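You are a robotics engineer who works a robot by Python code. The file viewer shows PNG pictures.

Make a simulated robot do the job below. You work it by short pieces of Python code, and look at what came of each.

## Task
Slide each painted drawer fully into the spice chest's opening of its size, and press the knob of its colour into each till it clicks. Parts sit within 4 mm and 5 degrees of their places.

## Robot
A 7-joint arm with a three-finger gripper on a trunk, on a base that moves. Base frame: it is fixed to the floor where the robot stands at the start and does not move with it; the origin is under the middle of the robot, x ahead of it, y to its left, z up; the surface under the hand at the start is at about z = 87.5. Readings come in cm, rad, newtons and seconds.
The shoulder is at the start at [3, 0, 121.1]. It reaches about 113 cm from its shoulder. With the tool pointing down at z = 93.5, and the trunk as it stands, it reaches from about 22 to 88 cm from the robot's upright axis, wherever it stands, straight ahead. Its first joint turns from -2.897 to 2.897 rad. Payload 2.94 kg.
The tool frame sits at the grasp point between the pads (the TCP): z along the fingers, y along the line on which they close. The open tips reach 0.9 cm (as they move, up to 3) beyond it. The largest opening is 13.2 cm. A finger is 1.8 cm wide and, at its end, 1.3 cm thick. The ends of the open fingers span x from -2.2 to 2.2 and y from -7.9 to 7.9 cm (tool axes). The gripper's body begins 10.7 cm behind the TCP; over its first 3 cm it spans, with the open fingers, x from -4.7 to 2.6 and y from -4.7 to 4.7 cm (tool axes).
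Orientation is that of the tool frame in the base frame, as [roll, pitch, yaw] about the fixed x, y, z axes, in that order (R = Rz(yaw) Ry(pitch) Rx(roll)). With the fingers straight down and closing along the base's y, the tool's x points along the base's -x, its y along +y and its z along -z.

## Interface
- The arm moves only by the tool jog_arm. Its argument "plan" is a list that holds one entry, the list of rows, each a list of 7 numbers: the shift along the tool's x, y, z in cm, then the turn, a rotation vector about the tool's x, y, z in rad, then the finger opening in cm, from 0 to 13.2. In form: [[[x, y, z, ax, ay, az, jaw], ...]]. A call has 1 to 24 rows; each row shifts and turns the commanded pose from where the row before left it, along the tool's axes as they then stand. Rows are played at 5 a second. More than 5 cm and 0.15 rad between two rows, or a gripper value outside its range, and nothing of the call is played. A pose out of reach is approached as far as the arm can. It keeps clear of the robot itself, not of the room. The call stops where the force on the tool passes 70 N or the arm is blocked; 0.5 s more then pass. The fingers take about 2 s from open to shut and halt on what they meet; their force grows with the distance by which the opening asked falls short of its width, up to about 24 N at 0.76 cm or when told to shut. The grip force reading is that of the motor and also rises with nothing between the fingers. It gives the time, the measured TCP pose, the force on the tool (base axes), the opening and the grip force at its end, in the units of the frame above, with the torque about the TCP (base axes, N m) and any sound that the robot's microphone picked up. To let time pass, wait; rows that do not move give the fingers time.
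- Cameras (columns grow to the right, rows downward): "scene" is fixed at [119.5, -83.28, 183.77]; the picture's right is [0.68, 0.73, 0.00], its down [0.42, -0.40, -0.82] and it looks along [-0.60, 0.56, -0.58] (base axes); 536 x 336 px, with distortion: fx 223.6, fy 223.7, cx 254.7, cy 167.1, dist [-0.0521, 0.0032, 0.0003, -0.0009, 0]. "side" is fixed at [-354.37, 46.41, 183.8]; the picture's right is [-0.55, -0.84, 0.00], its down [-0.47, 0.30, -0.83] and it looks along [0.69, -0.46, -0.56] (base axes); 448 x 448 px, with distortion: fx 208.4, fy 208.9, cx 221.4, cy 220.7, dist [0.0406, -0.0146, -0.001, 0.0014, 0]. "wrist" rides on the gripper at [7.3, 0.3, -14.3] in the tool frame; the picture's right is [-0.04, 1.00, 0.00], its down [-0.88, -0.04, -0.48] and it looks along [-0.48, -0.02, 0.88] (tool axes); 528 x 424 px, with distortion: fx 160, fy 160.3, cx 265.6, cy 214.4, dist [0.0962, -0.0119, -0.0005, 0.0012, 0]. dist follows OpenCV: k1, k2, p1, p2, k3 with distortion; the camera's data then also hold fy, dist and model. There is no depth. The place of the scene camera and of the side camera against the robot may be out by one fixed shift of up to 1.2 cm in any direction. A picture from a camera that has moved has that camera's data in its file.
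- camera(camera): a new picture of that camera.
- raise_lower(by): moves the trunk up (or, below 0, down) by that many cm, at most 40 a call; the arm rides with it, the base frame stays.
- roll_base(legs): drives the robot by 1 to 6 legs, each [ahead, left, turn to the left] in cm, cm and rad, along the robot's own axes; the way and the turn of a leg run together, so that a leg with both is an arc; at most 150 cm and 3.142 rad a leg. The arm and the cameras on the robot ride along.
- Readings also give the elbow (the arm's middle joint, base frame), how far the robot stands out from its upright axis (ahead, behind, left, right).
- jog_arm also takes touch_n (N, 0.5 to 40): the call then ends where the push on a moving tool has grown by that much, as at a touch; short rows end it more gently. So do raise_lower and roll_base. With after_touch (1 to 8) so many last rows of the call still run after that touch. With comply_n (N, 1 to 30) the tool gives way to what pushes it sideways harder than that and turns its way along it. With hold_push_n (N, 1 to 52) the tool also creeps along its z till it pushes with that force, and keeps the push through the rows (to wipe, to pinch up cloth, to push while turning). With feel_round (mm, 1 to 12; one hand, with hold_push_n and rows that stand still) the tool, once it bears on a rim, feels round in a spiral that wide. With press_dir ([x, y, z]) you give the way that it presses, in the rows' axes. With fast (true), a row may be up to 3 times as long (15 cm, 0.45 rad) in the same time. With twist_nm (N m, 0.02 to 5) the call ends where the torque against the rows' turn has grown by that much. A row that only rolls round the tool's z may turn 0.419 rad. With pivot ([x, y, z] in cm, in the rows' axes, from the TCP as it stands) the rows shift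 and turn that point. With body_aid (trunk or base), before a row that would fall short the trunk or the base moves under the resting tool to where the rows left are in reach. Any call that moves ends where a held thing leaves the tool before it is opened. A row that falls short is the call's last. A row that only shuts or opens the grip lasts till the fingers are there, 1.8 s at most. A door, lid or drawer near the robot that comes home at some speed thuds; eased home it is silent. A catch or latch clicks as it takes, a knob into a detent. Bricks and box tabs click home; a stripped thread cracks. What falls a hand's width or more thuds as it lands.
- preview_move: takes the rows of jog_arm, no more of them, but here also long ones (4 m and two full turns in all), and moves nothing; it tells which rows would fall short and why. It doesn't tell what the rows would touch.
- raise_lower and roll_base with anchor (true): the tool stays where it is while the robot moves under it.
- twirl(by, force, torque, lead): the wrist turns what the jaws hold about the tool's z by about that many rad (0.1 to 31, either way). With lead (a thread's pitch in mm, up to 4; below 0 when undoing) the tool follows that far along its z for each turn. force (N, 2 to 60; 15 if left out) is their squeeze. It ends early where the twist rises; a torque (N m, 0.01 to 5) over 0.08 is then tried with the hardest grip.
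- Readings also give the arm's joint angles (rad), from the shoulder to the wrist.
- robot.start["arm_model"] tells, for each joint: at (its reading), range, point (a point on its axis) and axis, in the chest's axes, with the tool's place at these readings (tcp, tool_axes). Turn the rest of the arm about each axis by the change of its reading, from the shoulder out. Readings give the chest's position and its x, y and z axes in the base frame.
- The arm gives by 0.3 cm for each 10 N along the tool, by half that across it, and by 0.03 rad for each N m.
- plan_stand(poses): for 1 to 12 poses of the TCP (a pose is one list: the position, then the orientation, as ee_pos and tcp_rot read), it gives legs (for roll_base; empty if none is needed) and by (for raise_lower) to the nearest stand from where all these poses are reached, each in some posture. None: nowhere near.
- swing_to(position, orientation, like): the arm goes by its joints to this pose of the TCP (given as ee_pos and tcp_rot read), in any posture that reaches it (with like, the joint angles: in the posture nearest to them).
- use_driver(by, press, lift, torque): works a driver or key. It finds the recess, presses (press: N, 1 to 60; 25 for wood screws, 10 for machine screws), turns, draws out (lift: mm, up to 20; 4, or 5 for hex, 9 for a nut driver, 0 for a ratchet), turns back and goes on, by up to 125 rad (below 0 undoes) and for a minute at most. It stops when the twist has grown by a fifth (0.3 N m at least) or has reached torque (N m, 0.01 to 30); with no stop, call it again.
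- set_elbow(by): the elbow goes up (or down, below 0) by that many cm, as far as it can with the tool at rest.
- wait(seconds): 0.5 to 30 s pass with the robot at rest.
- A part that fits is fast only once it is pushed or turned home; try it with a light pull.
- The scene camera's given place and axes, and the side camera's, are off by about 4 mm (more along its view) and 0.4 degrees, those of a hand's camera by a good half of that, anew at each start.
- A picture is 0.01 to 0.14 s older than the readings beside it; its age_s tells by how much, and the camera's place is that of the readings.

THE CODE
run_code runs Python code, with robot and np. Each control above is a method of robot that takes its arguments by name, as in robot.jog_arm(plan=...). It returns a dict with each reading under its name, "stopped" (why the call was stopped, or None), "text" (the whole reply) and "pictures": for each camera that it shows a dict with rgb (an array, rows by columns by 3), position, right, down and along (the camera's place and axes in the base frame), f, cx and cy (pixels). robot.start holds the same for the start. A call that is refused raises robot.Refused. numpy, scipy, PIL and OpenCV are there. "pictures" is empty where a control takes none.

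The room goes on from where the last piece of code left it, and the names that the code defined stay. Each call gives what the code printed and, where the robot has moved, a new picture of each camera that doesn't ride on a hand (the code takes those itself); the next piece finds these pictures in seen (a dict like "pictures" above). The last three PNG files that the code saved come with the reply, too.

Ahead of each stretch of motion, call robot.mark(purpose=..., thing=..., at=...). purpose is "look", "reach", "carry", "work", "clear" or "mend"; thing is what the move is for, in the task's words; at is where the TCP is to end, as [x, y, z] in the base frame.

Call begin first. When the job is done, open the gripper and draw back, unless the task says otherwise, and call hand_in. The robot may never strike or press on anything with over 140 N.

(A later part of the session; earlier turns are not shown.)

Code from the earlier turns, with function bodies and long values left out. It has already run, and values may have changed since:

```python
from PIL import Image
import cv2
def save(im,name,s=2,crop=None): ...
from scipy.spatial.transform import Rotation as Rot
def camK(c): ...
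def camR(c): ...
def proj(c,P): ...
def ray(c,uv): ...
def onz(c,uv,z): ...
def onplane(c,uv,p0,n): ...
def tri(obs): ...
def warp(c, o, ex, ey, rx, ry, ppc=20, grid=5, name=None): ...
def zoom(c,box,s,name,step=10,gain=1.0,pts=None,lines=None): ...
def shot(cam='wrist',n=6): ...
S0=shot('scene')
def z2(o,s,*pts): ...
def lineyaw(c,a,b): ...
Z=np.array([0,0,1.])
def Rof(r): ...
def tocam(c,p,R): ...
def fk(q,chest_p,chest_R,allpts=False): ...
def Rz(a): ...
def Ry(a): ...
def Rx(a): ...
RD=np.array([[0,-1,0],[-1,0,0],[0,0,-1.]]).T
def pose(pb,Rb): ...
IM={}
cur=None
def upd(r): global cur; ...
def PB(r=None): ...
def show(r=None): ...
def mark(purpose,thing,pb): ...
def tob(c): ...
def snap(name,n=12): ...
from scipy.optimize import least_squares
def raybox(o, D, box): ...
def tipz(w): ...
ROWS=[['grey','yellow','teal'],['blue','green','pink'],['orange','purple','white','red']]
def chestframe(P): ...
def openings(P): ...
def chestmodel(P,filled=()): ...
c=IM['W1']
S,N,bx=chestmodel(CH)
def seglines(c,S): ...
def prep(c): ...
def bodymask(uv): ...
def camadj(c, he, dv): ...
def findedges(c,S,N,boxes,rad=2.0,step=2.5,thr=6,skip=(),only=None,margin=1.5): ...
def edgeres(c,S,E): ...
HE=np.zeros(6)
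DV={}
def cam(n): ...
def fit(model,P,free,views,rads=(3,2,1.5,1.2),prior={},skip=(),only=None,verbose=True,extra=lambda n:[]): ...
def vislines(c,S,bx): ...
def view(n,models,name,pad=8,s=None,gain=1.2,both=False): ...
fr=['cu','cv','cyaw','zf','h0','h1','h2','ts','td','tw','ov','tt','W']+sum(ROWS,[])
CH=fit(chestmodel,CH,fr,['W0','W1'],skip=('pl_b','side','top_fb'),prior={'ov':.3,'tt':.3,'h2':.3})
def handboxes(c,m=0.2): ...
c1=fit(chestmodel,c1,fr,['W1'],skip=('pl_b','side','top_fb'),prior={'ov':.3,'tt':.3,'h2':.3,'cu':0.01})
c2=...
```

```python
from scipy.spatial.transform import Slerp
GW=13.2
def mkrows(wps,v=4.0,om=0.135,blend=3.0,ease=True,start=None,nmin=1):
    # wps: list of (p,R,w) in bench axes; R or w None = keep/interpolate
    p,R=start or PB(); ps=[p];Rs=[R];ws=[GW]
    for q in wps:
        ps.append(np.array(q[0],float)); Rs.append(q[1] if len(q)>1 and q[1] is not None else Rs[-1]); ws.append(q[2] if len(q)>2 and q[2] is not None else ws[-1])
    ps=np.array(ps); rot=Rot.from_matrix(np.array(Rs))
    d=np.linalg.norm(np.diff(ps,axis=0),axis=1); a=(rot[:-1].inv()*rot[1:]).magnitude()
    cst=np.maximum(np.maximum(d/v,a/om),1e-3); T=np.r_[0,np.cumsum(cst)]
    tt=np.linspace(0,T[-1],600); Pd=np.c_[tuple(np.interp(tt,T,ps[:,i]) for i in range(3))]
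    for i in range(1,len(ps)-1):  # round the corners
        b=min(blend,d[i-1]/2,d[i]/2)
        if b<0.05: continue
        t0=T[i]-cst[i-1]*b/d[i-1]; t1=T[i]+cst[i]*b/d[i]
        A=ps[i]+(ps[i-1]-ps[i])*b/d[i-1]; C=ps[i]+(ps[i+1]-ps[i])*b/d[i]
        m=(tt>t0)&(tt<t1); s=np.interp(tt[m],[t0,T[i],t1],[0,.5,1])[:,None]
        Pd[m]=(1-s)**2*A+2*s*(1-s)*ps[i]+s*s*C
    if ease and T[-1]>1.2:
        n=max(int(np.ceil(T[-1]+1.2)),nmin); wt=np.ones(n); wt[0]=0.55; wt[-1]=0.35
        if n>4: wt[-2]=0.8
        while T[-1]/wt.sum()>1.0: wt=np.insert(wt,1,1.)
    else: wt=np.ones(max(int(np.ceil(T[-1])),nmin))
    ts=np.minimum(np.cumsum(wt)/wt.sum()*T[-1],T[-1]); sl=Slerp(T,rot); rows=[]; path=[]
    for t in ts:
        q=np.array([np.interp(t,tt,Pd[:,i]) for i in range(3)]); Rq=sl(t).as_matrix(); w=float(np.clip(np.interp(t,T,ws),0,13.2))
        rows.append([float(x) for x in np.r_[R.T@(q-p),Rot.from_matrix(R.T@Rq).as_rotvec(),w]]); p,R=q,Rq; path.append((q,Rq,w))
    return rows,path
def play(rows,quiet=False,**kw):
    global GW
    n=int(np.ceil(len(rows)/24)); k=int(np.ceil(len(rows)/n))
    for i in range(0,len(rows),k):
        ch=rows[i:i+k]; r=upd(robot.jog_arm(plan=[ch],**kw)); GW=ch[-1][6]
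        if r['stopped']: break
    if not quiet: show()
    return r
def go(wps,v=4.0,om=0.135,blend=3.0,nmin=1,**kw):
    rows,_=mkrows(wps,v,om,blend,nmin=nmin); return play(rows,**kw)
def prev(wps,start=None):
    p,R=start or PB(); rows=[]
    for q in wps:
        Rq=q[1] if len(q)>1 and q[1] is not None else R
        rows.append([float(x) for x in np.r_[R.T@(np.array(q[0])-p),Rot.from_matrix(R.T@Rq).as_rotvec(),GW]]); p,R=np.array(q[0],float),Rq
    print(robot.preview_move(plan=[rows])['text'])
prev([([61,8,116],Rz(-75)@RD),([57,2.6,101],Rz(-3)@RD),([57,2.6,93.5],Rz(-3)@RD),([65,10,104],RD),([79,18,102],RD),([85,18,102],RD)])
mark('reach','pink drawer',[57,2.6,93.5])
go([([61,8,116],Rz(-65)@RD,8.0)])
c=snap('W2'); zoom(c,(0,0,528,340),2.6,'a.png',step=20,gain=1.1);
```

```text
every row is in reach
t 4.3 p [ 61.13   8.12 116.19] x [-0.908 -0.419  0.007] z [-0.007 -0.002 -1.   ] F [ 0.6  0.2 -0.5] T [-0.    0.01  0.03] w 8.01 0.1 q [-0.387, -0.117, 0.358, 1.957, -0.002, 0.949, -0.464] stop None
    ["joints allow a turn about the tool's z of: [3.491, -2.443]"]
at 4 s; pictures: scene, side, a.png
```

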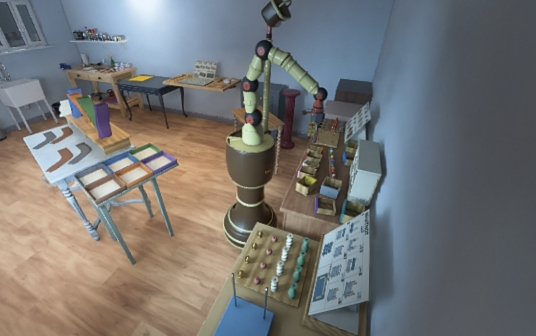

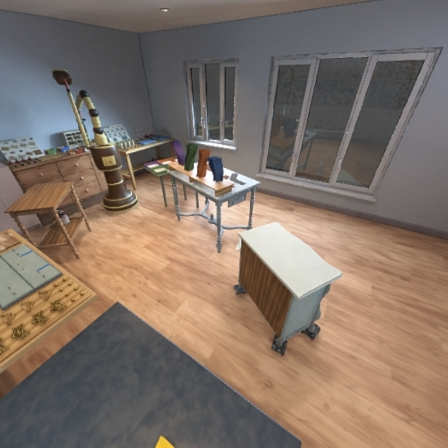

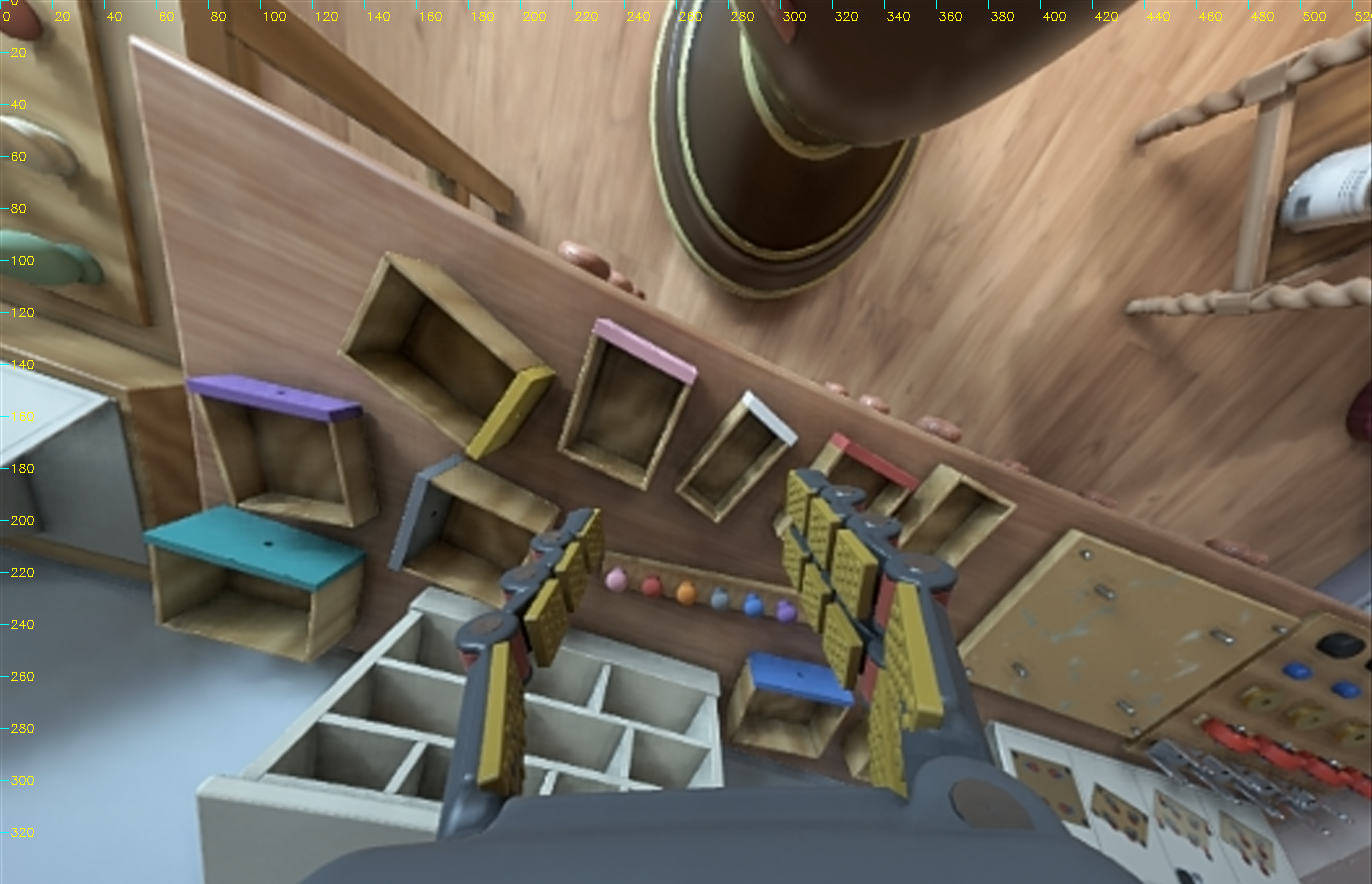

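```python
def handboxes(c,m=0.2):
    w=c['w']; tz=tipz(w); R,p=c['R'],c['p']; o=max(w/2+2.0,3.8); i=max(w/2-1.0,min(w/2,2.2))
    return [(R,p,[-2.2-m,w/2-m,tz-8.4],[2.2+m,w/2+1.3+m,tz+m]),(R,p,[-0.9-m,-w/2-1.3-m,tz-8.4],[0.9+m,-w/2+m,tz+m]),
            (R,p,[-2.3,w/2+.3,tz-9.3],[2.4,w/2+2.0,tz-1.8]),(R,p,[-1.1,-w/2-2.0,tz-9.3],[1.2,-w/2-.3,tz-1.8]),
            (R,p,[-2.3,i,-11.5],[2.4,o,tz-8.2]),(R,p,[-1.1,-o,-11.5],[1.2,-i,tz-8.2])]
def dframe(P,k):
    R=Rz(P[k+'_yaw'])@Ry(P.get(k+'_pit',0))@Rx(P.get(k+'_rol',0)); return R,np.array([P[k+'_u'],P[k+'_v'],P.get(k+'_z',P['zt'])])
ROWOF={k:i for i,r_ in enumerate(ROWS) for k in r_}
def drawermodel(P,k,frame=None):
    # origin: middle of the bottom edge of the painted face; x towards the back
    R,t=frame or dframe(P,k); w=P[k+'_w']/2; h=P['dh%d'%ROWOF[k]]; d=P['dd']; tw=P['dt']; tf=P['tf']; wl=w+P['lip']; hl=h+P['lipt']; fl=P['dfl']
    S=[];N=[]
    def add(n,a,b): S.append([a,b]); N.append(k+'.'+n)
    add('f_top',[0,-wl,hl],[0,wl,hl]); add('f_topb',[tf,-wl,hl],[tf,wl,hl]); add('f_bot',[0,-wl,0],[0,wl,0])
    add('b_top',[d,-w,h],[d,w,h]); add('b_in',[d-tw,-w+tw,h],[d-tw,w-tw,h]); add('b_bot',[d,-w,0],[d,w,0])
    for s,n in((-1,'r'),(1,'l')):
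        add('f_v'+n,[0,s*wl,0],[0,s*wl,hl]); add('f_vb'+n,[tf,s*wl,0],[tf,s*wl,hl]); add('f_e'+n,[0,s*wl,hl],[tf,s*wl,hl])
        add('s_top'+n,[tf,s*w,h],[d,s*w,h]); add('s_in'+n,[tf,s*(w-tw),h],[d-tw,s*(w-tw),h]); add('s_bot'+n,[tf,s*w,0],[d,s*w,0]); add('b_v'+n,[d,s*w,0],[d,s*w,h])
    bx=[(R,t,[0,-wl,0],[tf,wl,hl]),(R,t,[tf,-w,0],[d,-w+tw,h]),(R,t,[tf,w-tw,0],[d,w,h]),(R,t,[d-tw,-w,0],[d,w,h]),(R,t,[tf,-w,0],[d,w,fl])]
    return np.array(S,float)@R.T+t,N,bx
def join(ms): return np.concatenate([m[0] for m in ms]),sum([m[1] for m in ms],[]),sum([m[2] for m in ms],[])
M=dict(CH); M.update(zt=87.2,dh0=6.9,dh1=5.6,dh2=4.4,dd=10.9,dt=0.45,tf=0.8,lip=0.2,lipt=0.2,dfl=0.4)
init={'pink':(62,2.4,-3,8.2),'white':(62.7,13.2,-17,5.3),'red':(62.7,25.3,-7,8.1),'orange':(61.5,35.9,175,6.8),'yellow':(64.2,-11.5,-111,8.5),'grey':(79.2,-7.5,84,10.2),'purple':(77.9,-23.8,10,9.3),'teal':(93.3,-25.8,-2,12.1),'green':(89.8,51,0,10.2),'blue':(88.5,32.5,7,12)}
for k,(u,v,y,w) in init.items():
    M.update({k+'_u':u-5.4*np.cos(np.radians(y)),k+'_v':v-5.4*np.sin(np.radians(y)),k+'_yaw':y,k+'_w':w})
KS=list(init)
for n,f_ in(('W0','a.png'),('W1','b.png'),('W2','c.png')): view(n,[drawermodel(M,k) for k in KS],f_)
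```

```text
at 4 s; pictures: a.png, b.png, c.png
```

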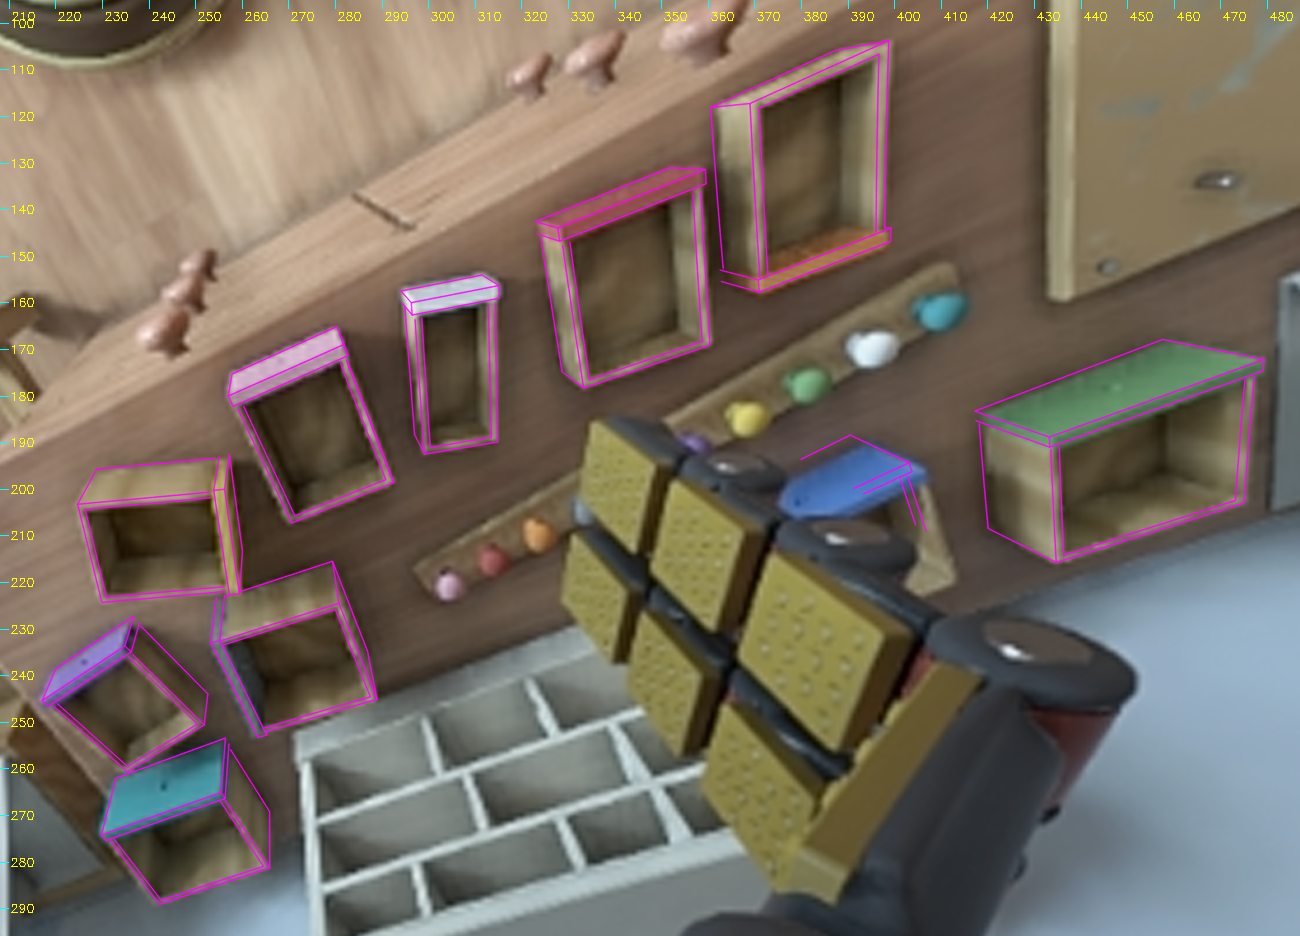

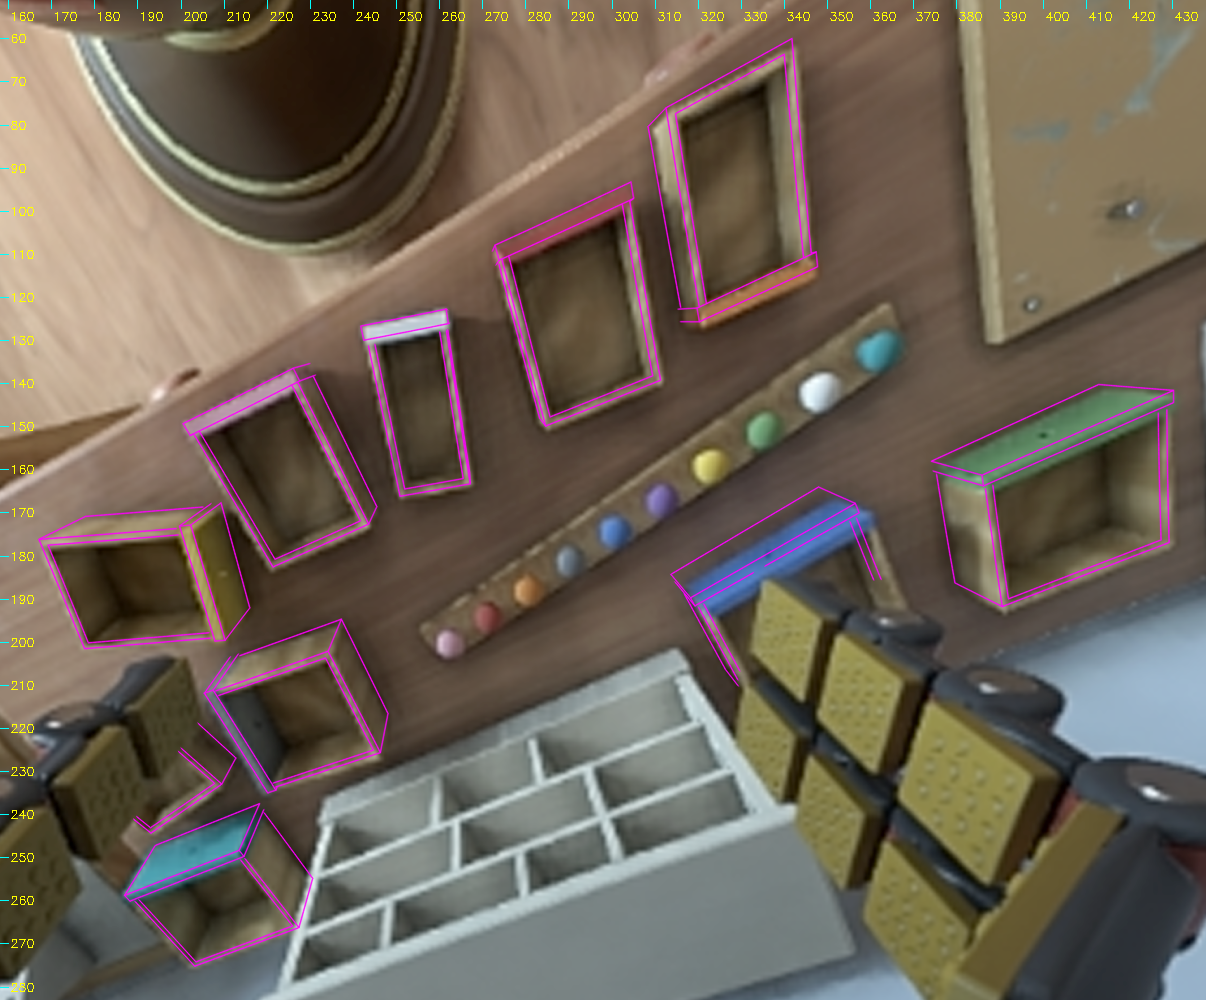

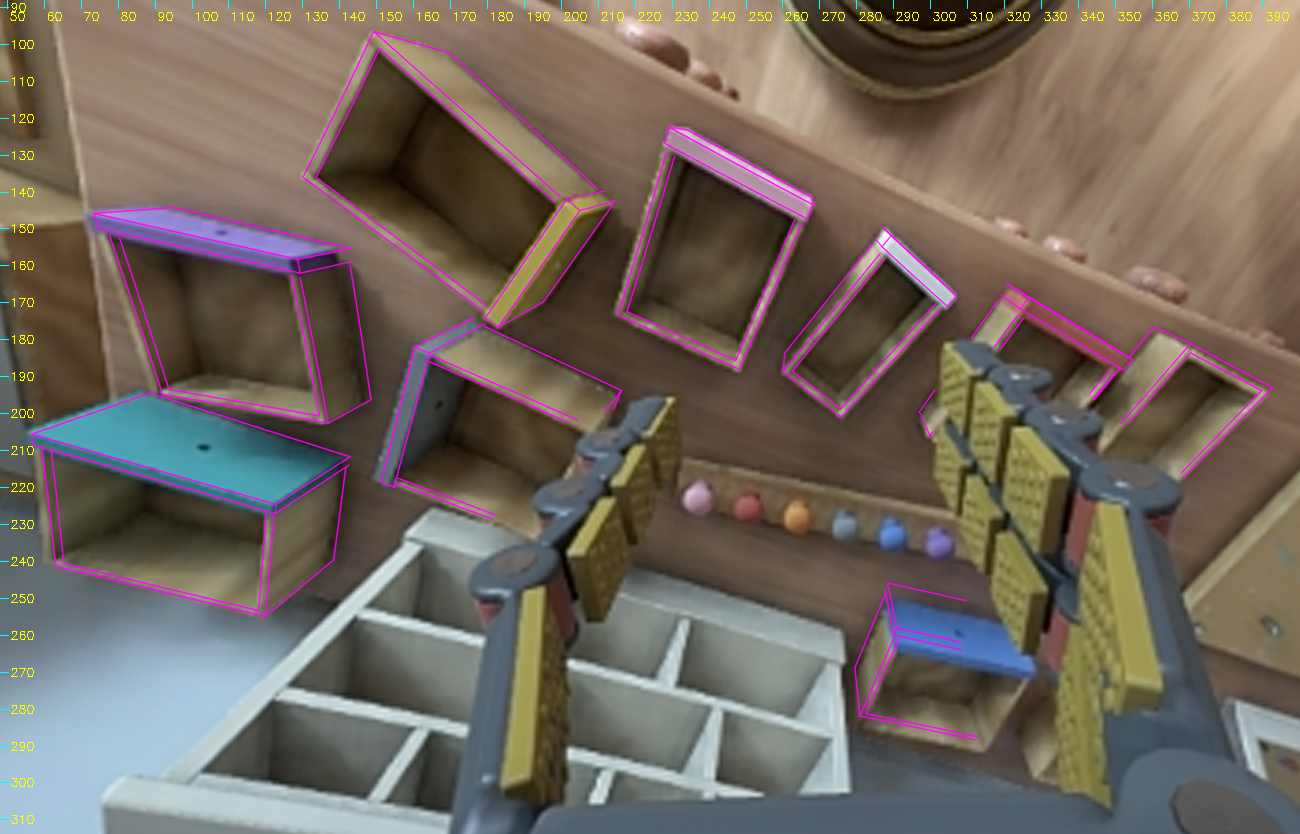

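```python
import time
POL={'_b':[0,0,-1],'_t':[0,0,1],'_r':[0,-1,0],'_l':[0,1,0]}
def findedges(c,S,N,boxes,rad=2.0,step=2.5,thr=5,skip=(),only=None,margin=1.5):
    im=prep(c); out=[]
    for i,(a,b) in enumerate(S):
        if any(s in N[i] for s in skip) or (only and not any(s in N[i] for s in only)): continue
        ts=np.linspace(0,1,41); Q=a+ts[:,None]*(b-a); uv=proj(c,Q)
        ok=(uv[:,0]>3)&(uv[:,0]<524)&(uv[:,1]>3)&(uv[:,1]<420)
        if ok.sum()<2: continue
        ds=np.linalg.norm(np.diff(uv,axis=0),axis=1)*(ok[1:]&ok[:-1]); s=np.r_[0,np.cumsum(ds)]
        if s[-1]<2*margin+1: continue
        n=max(1,int((s[-1]-2*margin)/step)); sv=margin+(np.arange(n)+.5)*(s[-1]-2*margin)/n
        t=np.interp(sv,s+ts*1e-6,ts); Q=a+t[:,None]*(b-a); uv=proj(c,Q)
        tg=proj(c,Q+1e-3*(b-a))-uv; tg/=np.linalg.norm(tg,axis=1,keepdims=True)+1e-12; nr=np.c_[-tg[:,1],tg[:,0]]
        D=Q-c['position']; L=np.linalg.norm(D,axis=1); D/=L[:,None]
        vis=~bodymask(uv)&(uv[:,0]>3)&(uv[:,0]<524)&(uv[:,1]>3)&(uv[:,1]<420)
        for bx in boxes: vis&=raybox(c['position'],D,bx)>L-0.05
        if not vis.any(): continue
        pol=None
        if '.' not in N[i] and N[i][:-2] in ROWOF: pol=np.sign(((proj(c,Q+0.01*np.array(POL[N[i][-2:]]))-uv)*nr).sum(1))[vis]
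        t,uv,tg,nr=t[vis],uv[vis],tg[vis],nr[vis]
        o=np.arange(-np.ceil(rad*4)/4-1,rad+1.01,0.25)
        G=uv[:,None,None,:]+o[None,:,None,None]*nr[:,None,None,:]+np.array([-1,0,1.])[None,None,:,None]*tg[:,None,None,:]
        pr=cv2.remap(im,G[...,0].reshape(len(t),-1).astype(np.float32),G[...,1].reshape(len(t),-1).astype(np.float32),cv2.INTER_CUBIC).reshape(len(t),len(o),3,3).mean(2)
        df=pr[:,4:]-pr[:,:-4]; oo=o[2:-2]
        g=np.linalg.norm(df,axis=2)/np.sqrt(3) if pol is None else df.mean(2)*pol[:,None]
        for j in range(len(t)):
            gj=g[j]; pk=np.where((gj[1:-1]>=gj[:-2])&(gj[1:-1]>gj[2:])&(gj[1:-1]>thr))[0]+1
            if not len(pk): continue
            m=pk[np.argmax(np.sqrt(gj[pk])*np.exp(-0.5*(oo[pk]/(0.6*rad))**2))]
            den=gj[m-1]-2*gj[m]+gj[m+1]; d=oo[m]+0.25*(0.5*(gj[m-1]-gj[m+1])/den if den<0 else 0)
            out.append((i,t[j],*(uv[j]+d*nr[j]),*nr[j],min(1,gj[m]/25)))
    return np.array(out).reshape(-1,7)
def bundle(P,free,vm,rads=(2,1.5,1.2),prior={},skip=(),fithe=True,dvs=(0.05,0.0015),dvbig={},iters=4,sig=0.9,thin=True):
    # vm: view -> function(P) giving its model
    global HE
    P=dict(P); names=list(vm); nf=len(free)
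    x=np.r_[[P[k] for k in free],HE,np.concatenate([DV.get(n,np.zeros(6)) for n in names])]
    x0=x.copy(); x0[nf:]=0
    if not fithe: x0[nf:nf+6]=HE
    sd=np.r_[[prior.get(k,3.) for k in free],([0.22]*3+[0.004]*3) if fithe else [1e-5]*6,np.concatenate([[dvbig.get(n,dvs)[0]]*3+[dvbig.get(n,dvs)[1]]*3 for n in names])]
    def unpack(x):
        Q=dict(P); Q.update(zip(free,map(float,x[:nf]))); return Q
    def cams(x,i): return camadj(IM[names[i]],x[nf:nf+6],x[nf+6+6*i:nf+12+6*i])
    def models(Q):
        cache={}
        for n in names:
            if vm[n] not in cache: cache[vm[n]]=vm[n](Q)
        return [cache[vm[n]] for n in names]
    for rad in rads:
        ms=models(unpack(x)); Es=[]
        for i,n in enumerate(names):
            c=cams(x,i); Es.append(findedges(c,ms[i][0],ms[i][1],ms[i][2]+handboxes(c),rad,skip=skip))
        off=np.r_[0,np.cumsum([len(e) for e in Es])]; wt=np.concatenate([e[:,6] for e in Es])
        for it in range(iters):
            if it==0 or it==2:
                ms=models(unpack(x)); cs=[cams(x,i) for i in range(len(names))]
                r=np.concatenate([edgeres(cs[i],ms[i][0],Es[i]) for i in range(len(names))]); J=np.zeros((len(r),len(x)))
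                for j in range(len(x)):
                    e=1e-3 if j<nf else 1e-5; y=x.copy(); y[j]+=e
                    m2=models(unpack(y)) if j<nf else ms
                    for i in (range(len(names)) if j<nf+6 else [(j-nf-6)//6]):
                        J[off[i]:off[i+1],j]=(edgeres(cs[i] if j<nf else cams(y,i),m2[i][0],Es[i])-r[off[i]:off[i+1]])/e
            w=wt**2/(1+(r/0.35)**2)/sig**2
            A=J.T@(J*w[:,None])+np.diag(1/sd**2); dx=-np.linalg.solve(A,J.T@(w*r)+(x-x0)/sd**2)
            x=x+dx; r=r+J@dx
    C=np.sqrt(np.diag(np.linalg.inv(A)))
    HE=x[nf:nf+6].copy()
    for i,n in enumerate(names): DV[n]=x[nf+6+6*i:nf+12+6*i].copy()
    print(' '.join('%s=%.2f(%.2f)'%(k,x[j],C[j]) for j,k in enumerate(free)))
    if fithe: print('HE',np.round(HE,4),np.round(C[nf:nf+6],4))
    for i,n in enumerate(names): print(n,len(Es[i]),'med %.2f'%np.median(np.abs(r[off[i]:off[i+1]])),np.round(DV[n][:3],2),np.round(DV[n][3:]*1000,1))
    return unpack(x)
M.update(blue_u=84.6,blue_v=33.2,blue_yaw=6)
M.update(cu=90.9,cv=-12.4,zf=91.3,h0=7.1,h1=5.6,h2=4.5,ts=.8,td=.8,tw=1.1,teal=12.4,grey=10.6,yellow=8.7,blue=12.3,green=10.5,pink=8.5,orange=7.1,purple=9.7,white=5.5,red=8.3,ov=0.9,tt=0.9,W=35.8)
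def m_all(P): return join([chestmodel(P)]+[drawermodel(P,k) for k in KS])
DFREE=[k+s for k in KS for s in('_u','_v','_yaw','_w')]
CFREE=['cu','cv','cyaw','zf','h0','h1','h2','ts','td','tw','ov','tt','W']+sum(ROWS,[])
GFREE=['zt','dh0','dh1','dh2','dd','dt','tf','lip','lipt']
PRI={k:0.15 for k in('ts','td','dt','tf','lip','lipt','ov','tt','tw')}
t=time.time()
M=bundle(M,DFREE+CFREE+GFREE,{n:m_all for n in('W0','W1','W2')},rads=(2.5,2,1.5,1.2),prior=PRI,skip=('pl_b','side_r','top_fb'),dvbig={'W0':(0.3,0.003)})
print(time.time()-t)
for n,f_ in(('W1','b.png'),('W2','c.png')): view(n,[m_all(M)],f_)
```

```text
pink_u=56.61(0.13) pink_v=2.55(0.12) pink_yaw=-3.49(0.39) pink_w=8.51(0.06) white_u=57.54(0.13) white_v=14.78(0.13) white_yaw=-17.11(0.47) white_w=5.51(0.05) red_u=57.44(0.15) red_v=25.97(0.16) red_yaw=-6.75(0.46) red_w=8.35(0.07) orange_u=67.32(0.16) orange_v=35.41(0.19) orange_yaw=173.84(0.44) orange_w=6.89(0.06) yellow_u=66.21(0.12) yellow_v=-6.45(0.14) yellow_yaw=-110.88(0.37) yellow_w=8.46(0.07) grey_u=78.58(0.16) grey_v=-13.10(0.17) grey_yaw=81.97(0.49) grey_w=10.47(0.09) purple_u=72.80(0.17) purple_v=-25.23(0.23) purple_yaw=9.91(0.44) purple_w=9.33(0.08) teal_u=87.80(0.21) teal_v=-25.74(0.25) teal_yaw=-3.00(0.44) teal_w=12.26(0.11) green_u=84.78(0.24) green_v=51.11(0.27) green_yaw=0.24(0.51) green_w=10.40(0.10) blue_u=84.45(0.19) blue_v=32.54(0.19) blue_yaw=7.15(0.62) blue_w=12.50(0.12) cu=90.71(0.19) cv=-12.60(0.22) cyaw=-0.11(0.26) zf=91.38(0.35) h0=7.27(0.09) h1=5.57(0.07) h2=4.57(0.17) ts=0.81(0.04) td=0.80(0.06) tw=1.18(0.13) ov=1.12(0.09) tt=0.90(0.15) W=36.25(0.24) grey=10.81(0.13) yellow=8.69(0.15) teal=12.54(0.19) blue=12.82(0.14) green=10.70(0.15) pink=7.83(0.27) orange=7.24(0.13) purple=9.93(0.16) white=5.78(0.15) red=8.39(0.22) zt=87.76(0.35) dh0=6.36(0.07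) dh1=4.99(0.08) dh2=3.51(0.08) dd=11.07(0.06) dt=0.46(0.02) tf=0.99(0.02) lip=0.09(0.04) lipt=0.40(0.04)
HE [ 0.096  -0.0722  0.0029 -0.0009 -0.0013  0.0006] [0.1293 0.121  0.2188 0.0018 0.0019 0.0037]
W0 1075 med 0.14 [ 0.08 -0.08  0.01] [ 1.6 -1.5 -1.3]
W1 1186 med 0.12 [-0.01  0.01 -0.01] [ 0.5  0.5 -1. ]
W2 1276 med 0.14 [ 0.   -0.01  0.01] [-0.3 -0.9  1.2]
12.916510581970215
at 4 s; pictures: b.png, c.png
```

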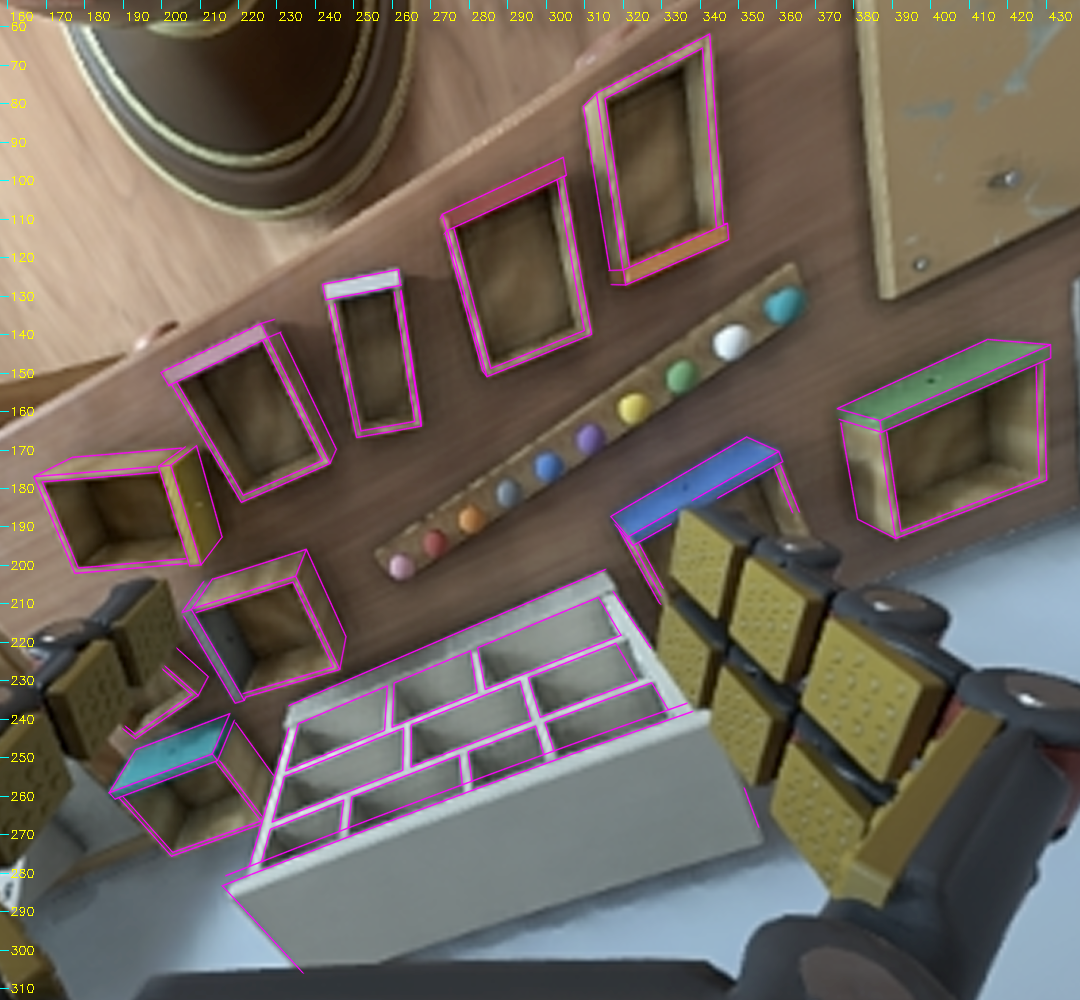

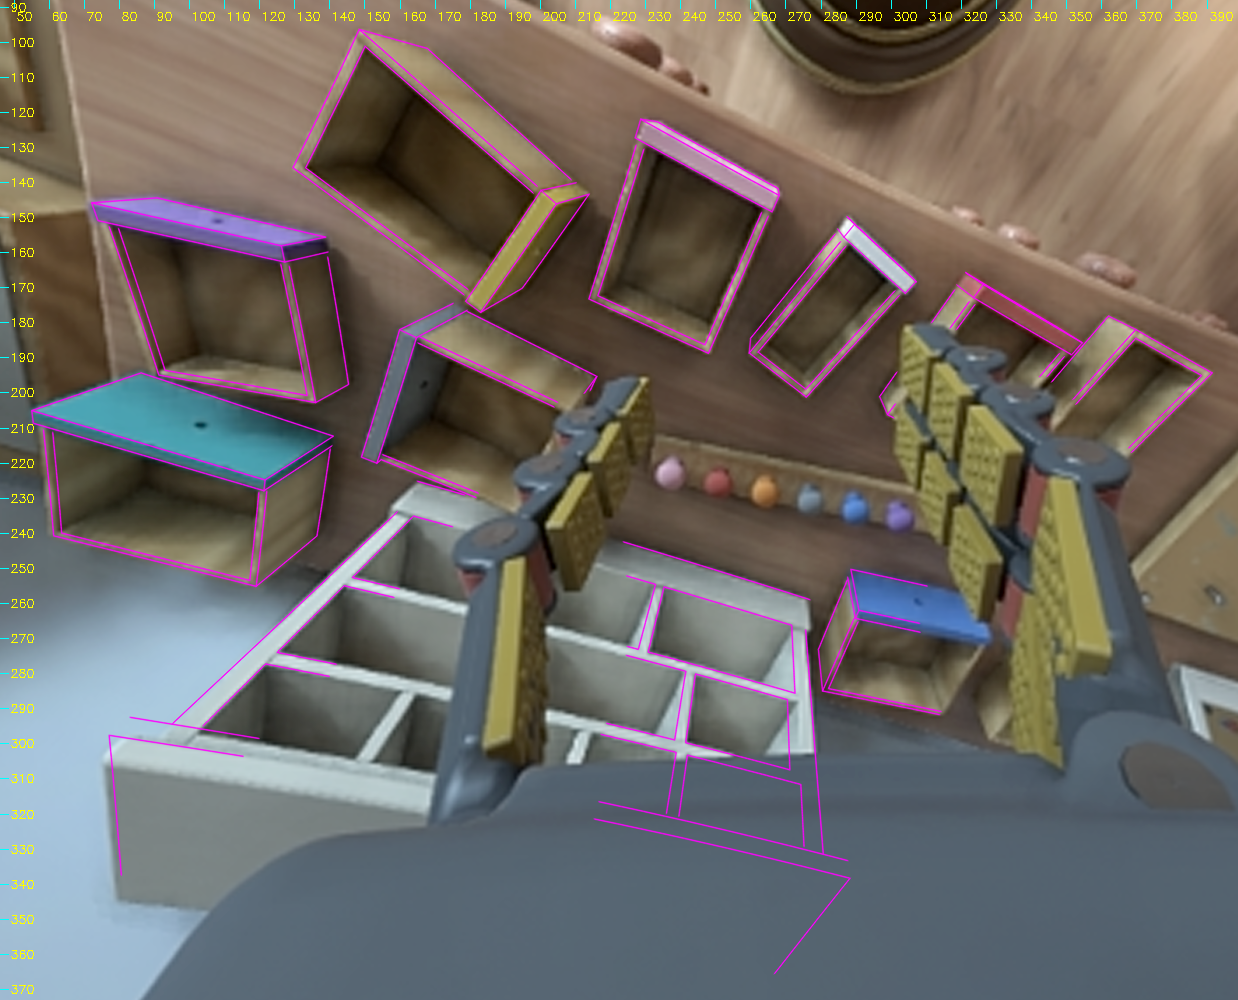

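```python
def grasp_pose(k,flip=False,P=None):
    P=P or M; R,t=dframe(P,k); top=P['dh%d'%ROWOF[k]]+P['lipt']
    return t+R@np.array([P['tf']/2,0,top]),R@(Rz(180)@RD if flip else RD)
g,Rg=grasp_pose('pink'); print(g)
go([(g+[0,0,5.5],Rg,3.6)])
c=snap('W3'); 
zoom(c,(100,60,430,330),4,'a.png',step=20,gain=1.1,lines=vislines(cam('W3'),*drawermodel(M,'pink')[::2]));
zoom(c,(0,0,528,424),2.4,'b.png',step=20,gain=1.1);
```

```text
[57.1051914  2.520578  93.1495035]
t 6.8 p [57.18  2.52 98.6 ] x [-0.06  -0.998 -0.002] z [ 0.006  0.002 -1.   ] F [0.3 0.5 0.5] T [0.01 0.   0.  ] w 3.56 0.0 q [-0.239, -0.007, 0.588, 2.065, 0.009, 0.489, -1.7] stop None
    ["joints allow a turn about the tool's z of: [4.712, -1.222]"]
at 7 s; pictures: scene, side, a.png, b.png
```

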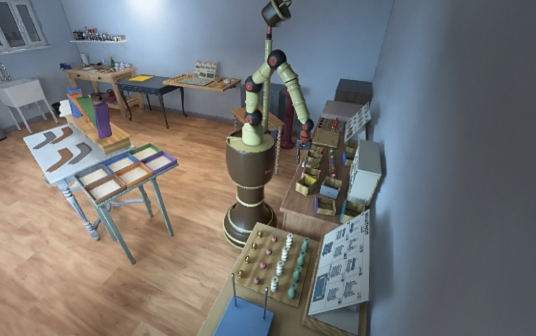

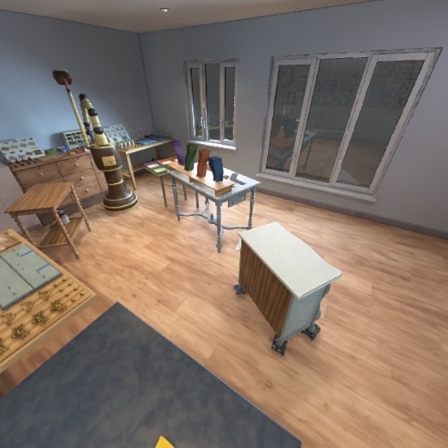

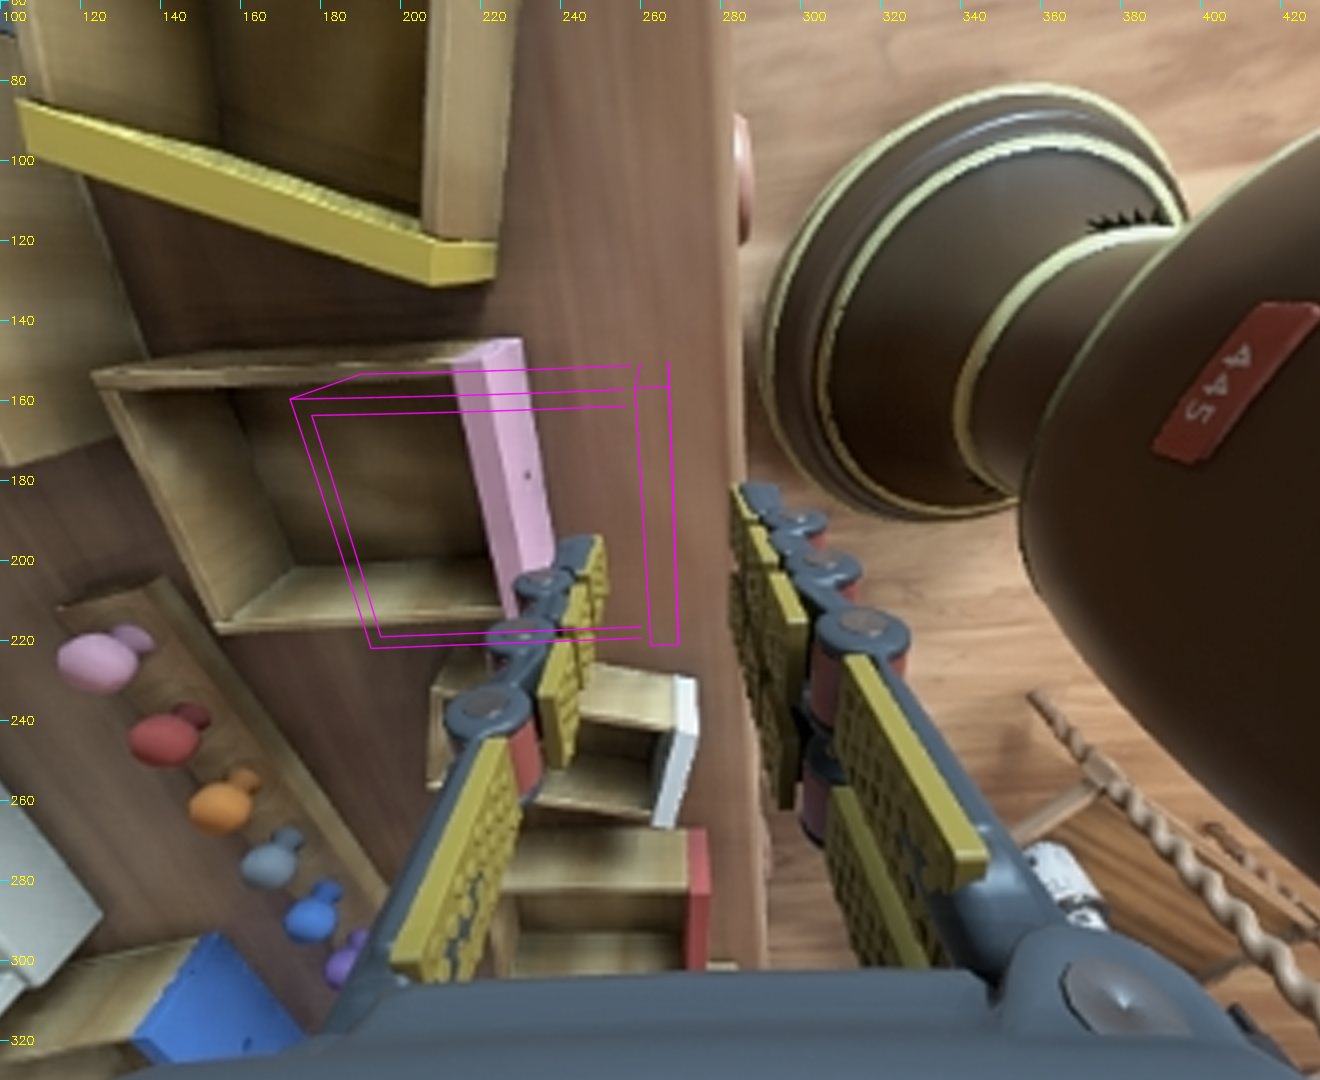

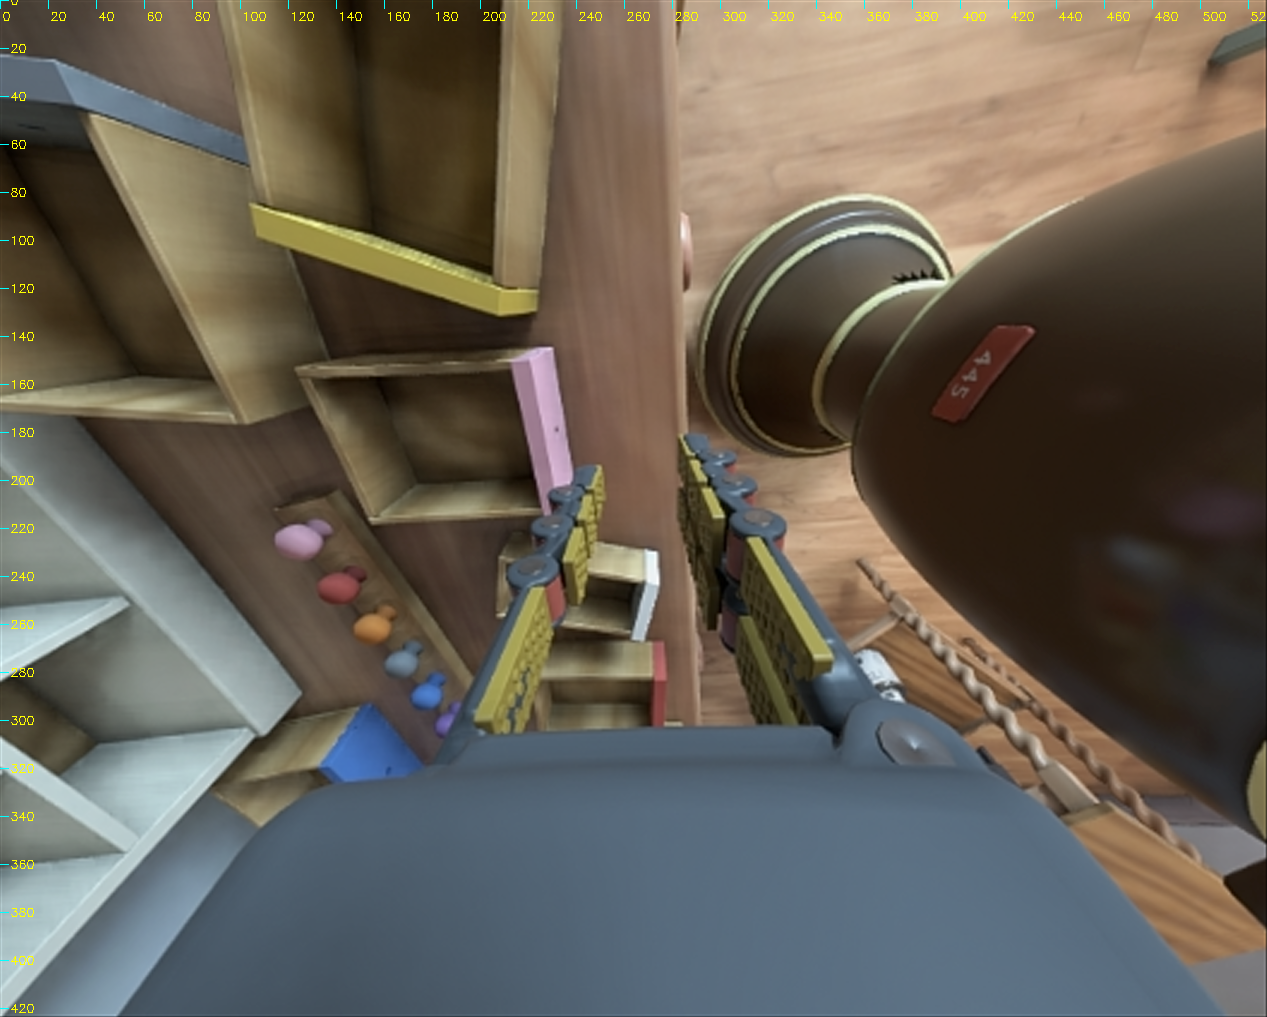

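```python
zoom(c,(0,0,400,330),3.2,'a.png',step=20,gain=1.1,lines=vislines(cam('W3'),*m_all(M)[::2]));
S1=shot('scene')
a=zoom(S0,(280,120,370,230),7,None,gain=1.3); b=zoom(S1,(280,120,370,230),7,None,gain=1.3)
Image.fromarray(np.hstack([a,b])).save('b.png')
print(cur['text'])
```

```text
time_s: 6.8
ee_pos: [51.03, 25.92, 98.6]
tcp_rot: [-3.136, 0.002, -1.205]
wrist_force: [0.1, 0.6, 0.5]
ft_torque: [0.01, 0.01, 0.0]
grip_width: 3.56
gripper_force: 0.0
joint angles: [-0.239, -0.007, 0.588, 2.065, 0.009, 0.489, -1.7]
elbow: [27.88, 19.63, 159.74]
joints allow a turn about the tool's z of: [4.712, -1.222]
trunk travel left (down, up): [-27.5, 26.5]
robot x, y, heading: [9.59, 15.87, 0.011]
stands out: [47.2, 29.5, 29.9, 27.0]
chest position: [10.14, 16.33, 120.94]
chest axes: [[1.0, 0.0047, -0.0033], [-0.0047, 1.0, -0.0016], [0.0033, 0.0016, 1.0]]
at 7 s; pictures: a.png, b.png
```

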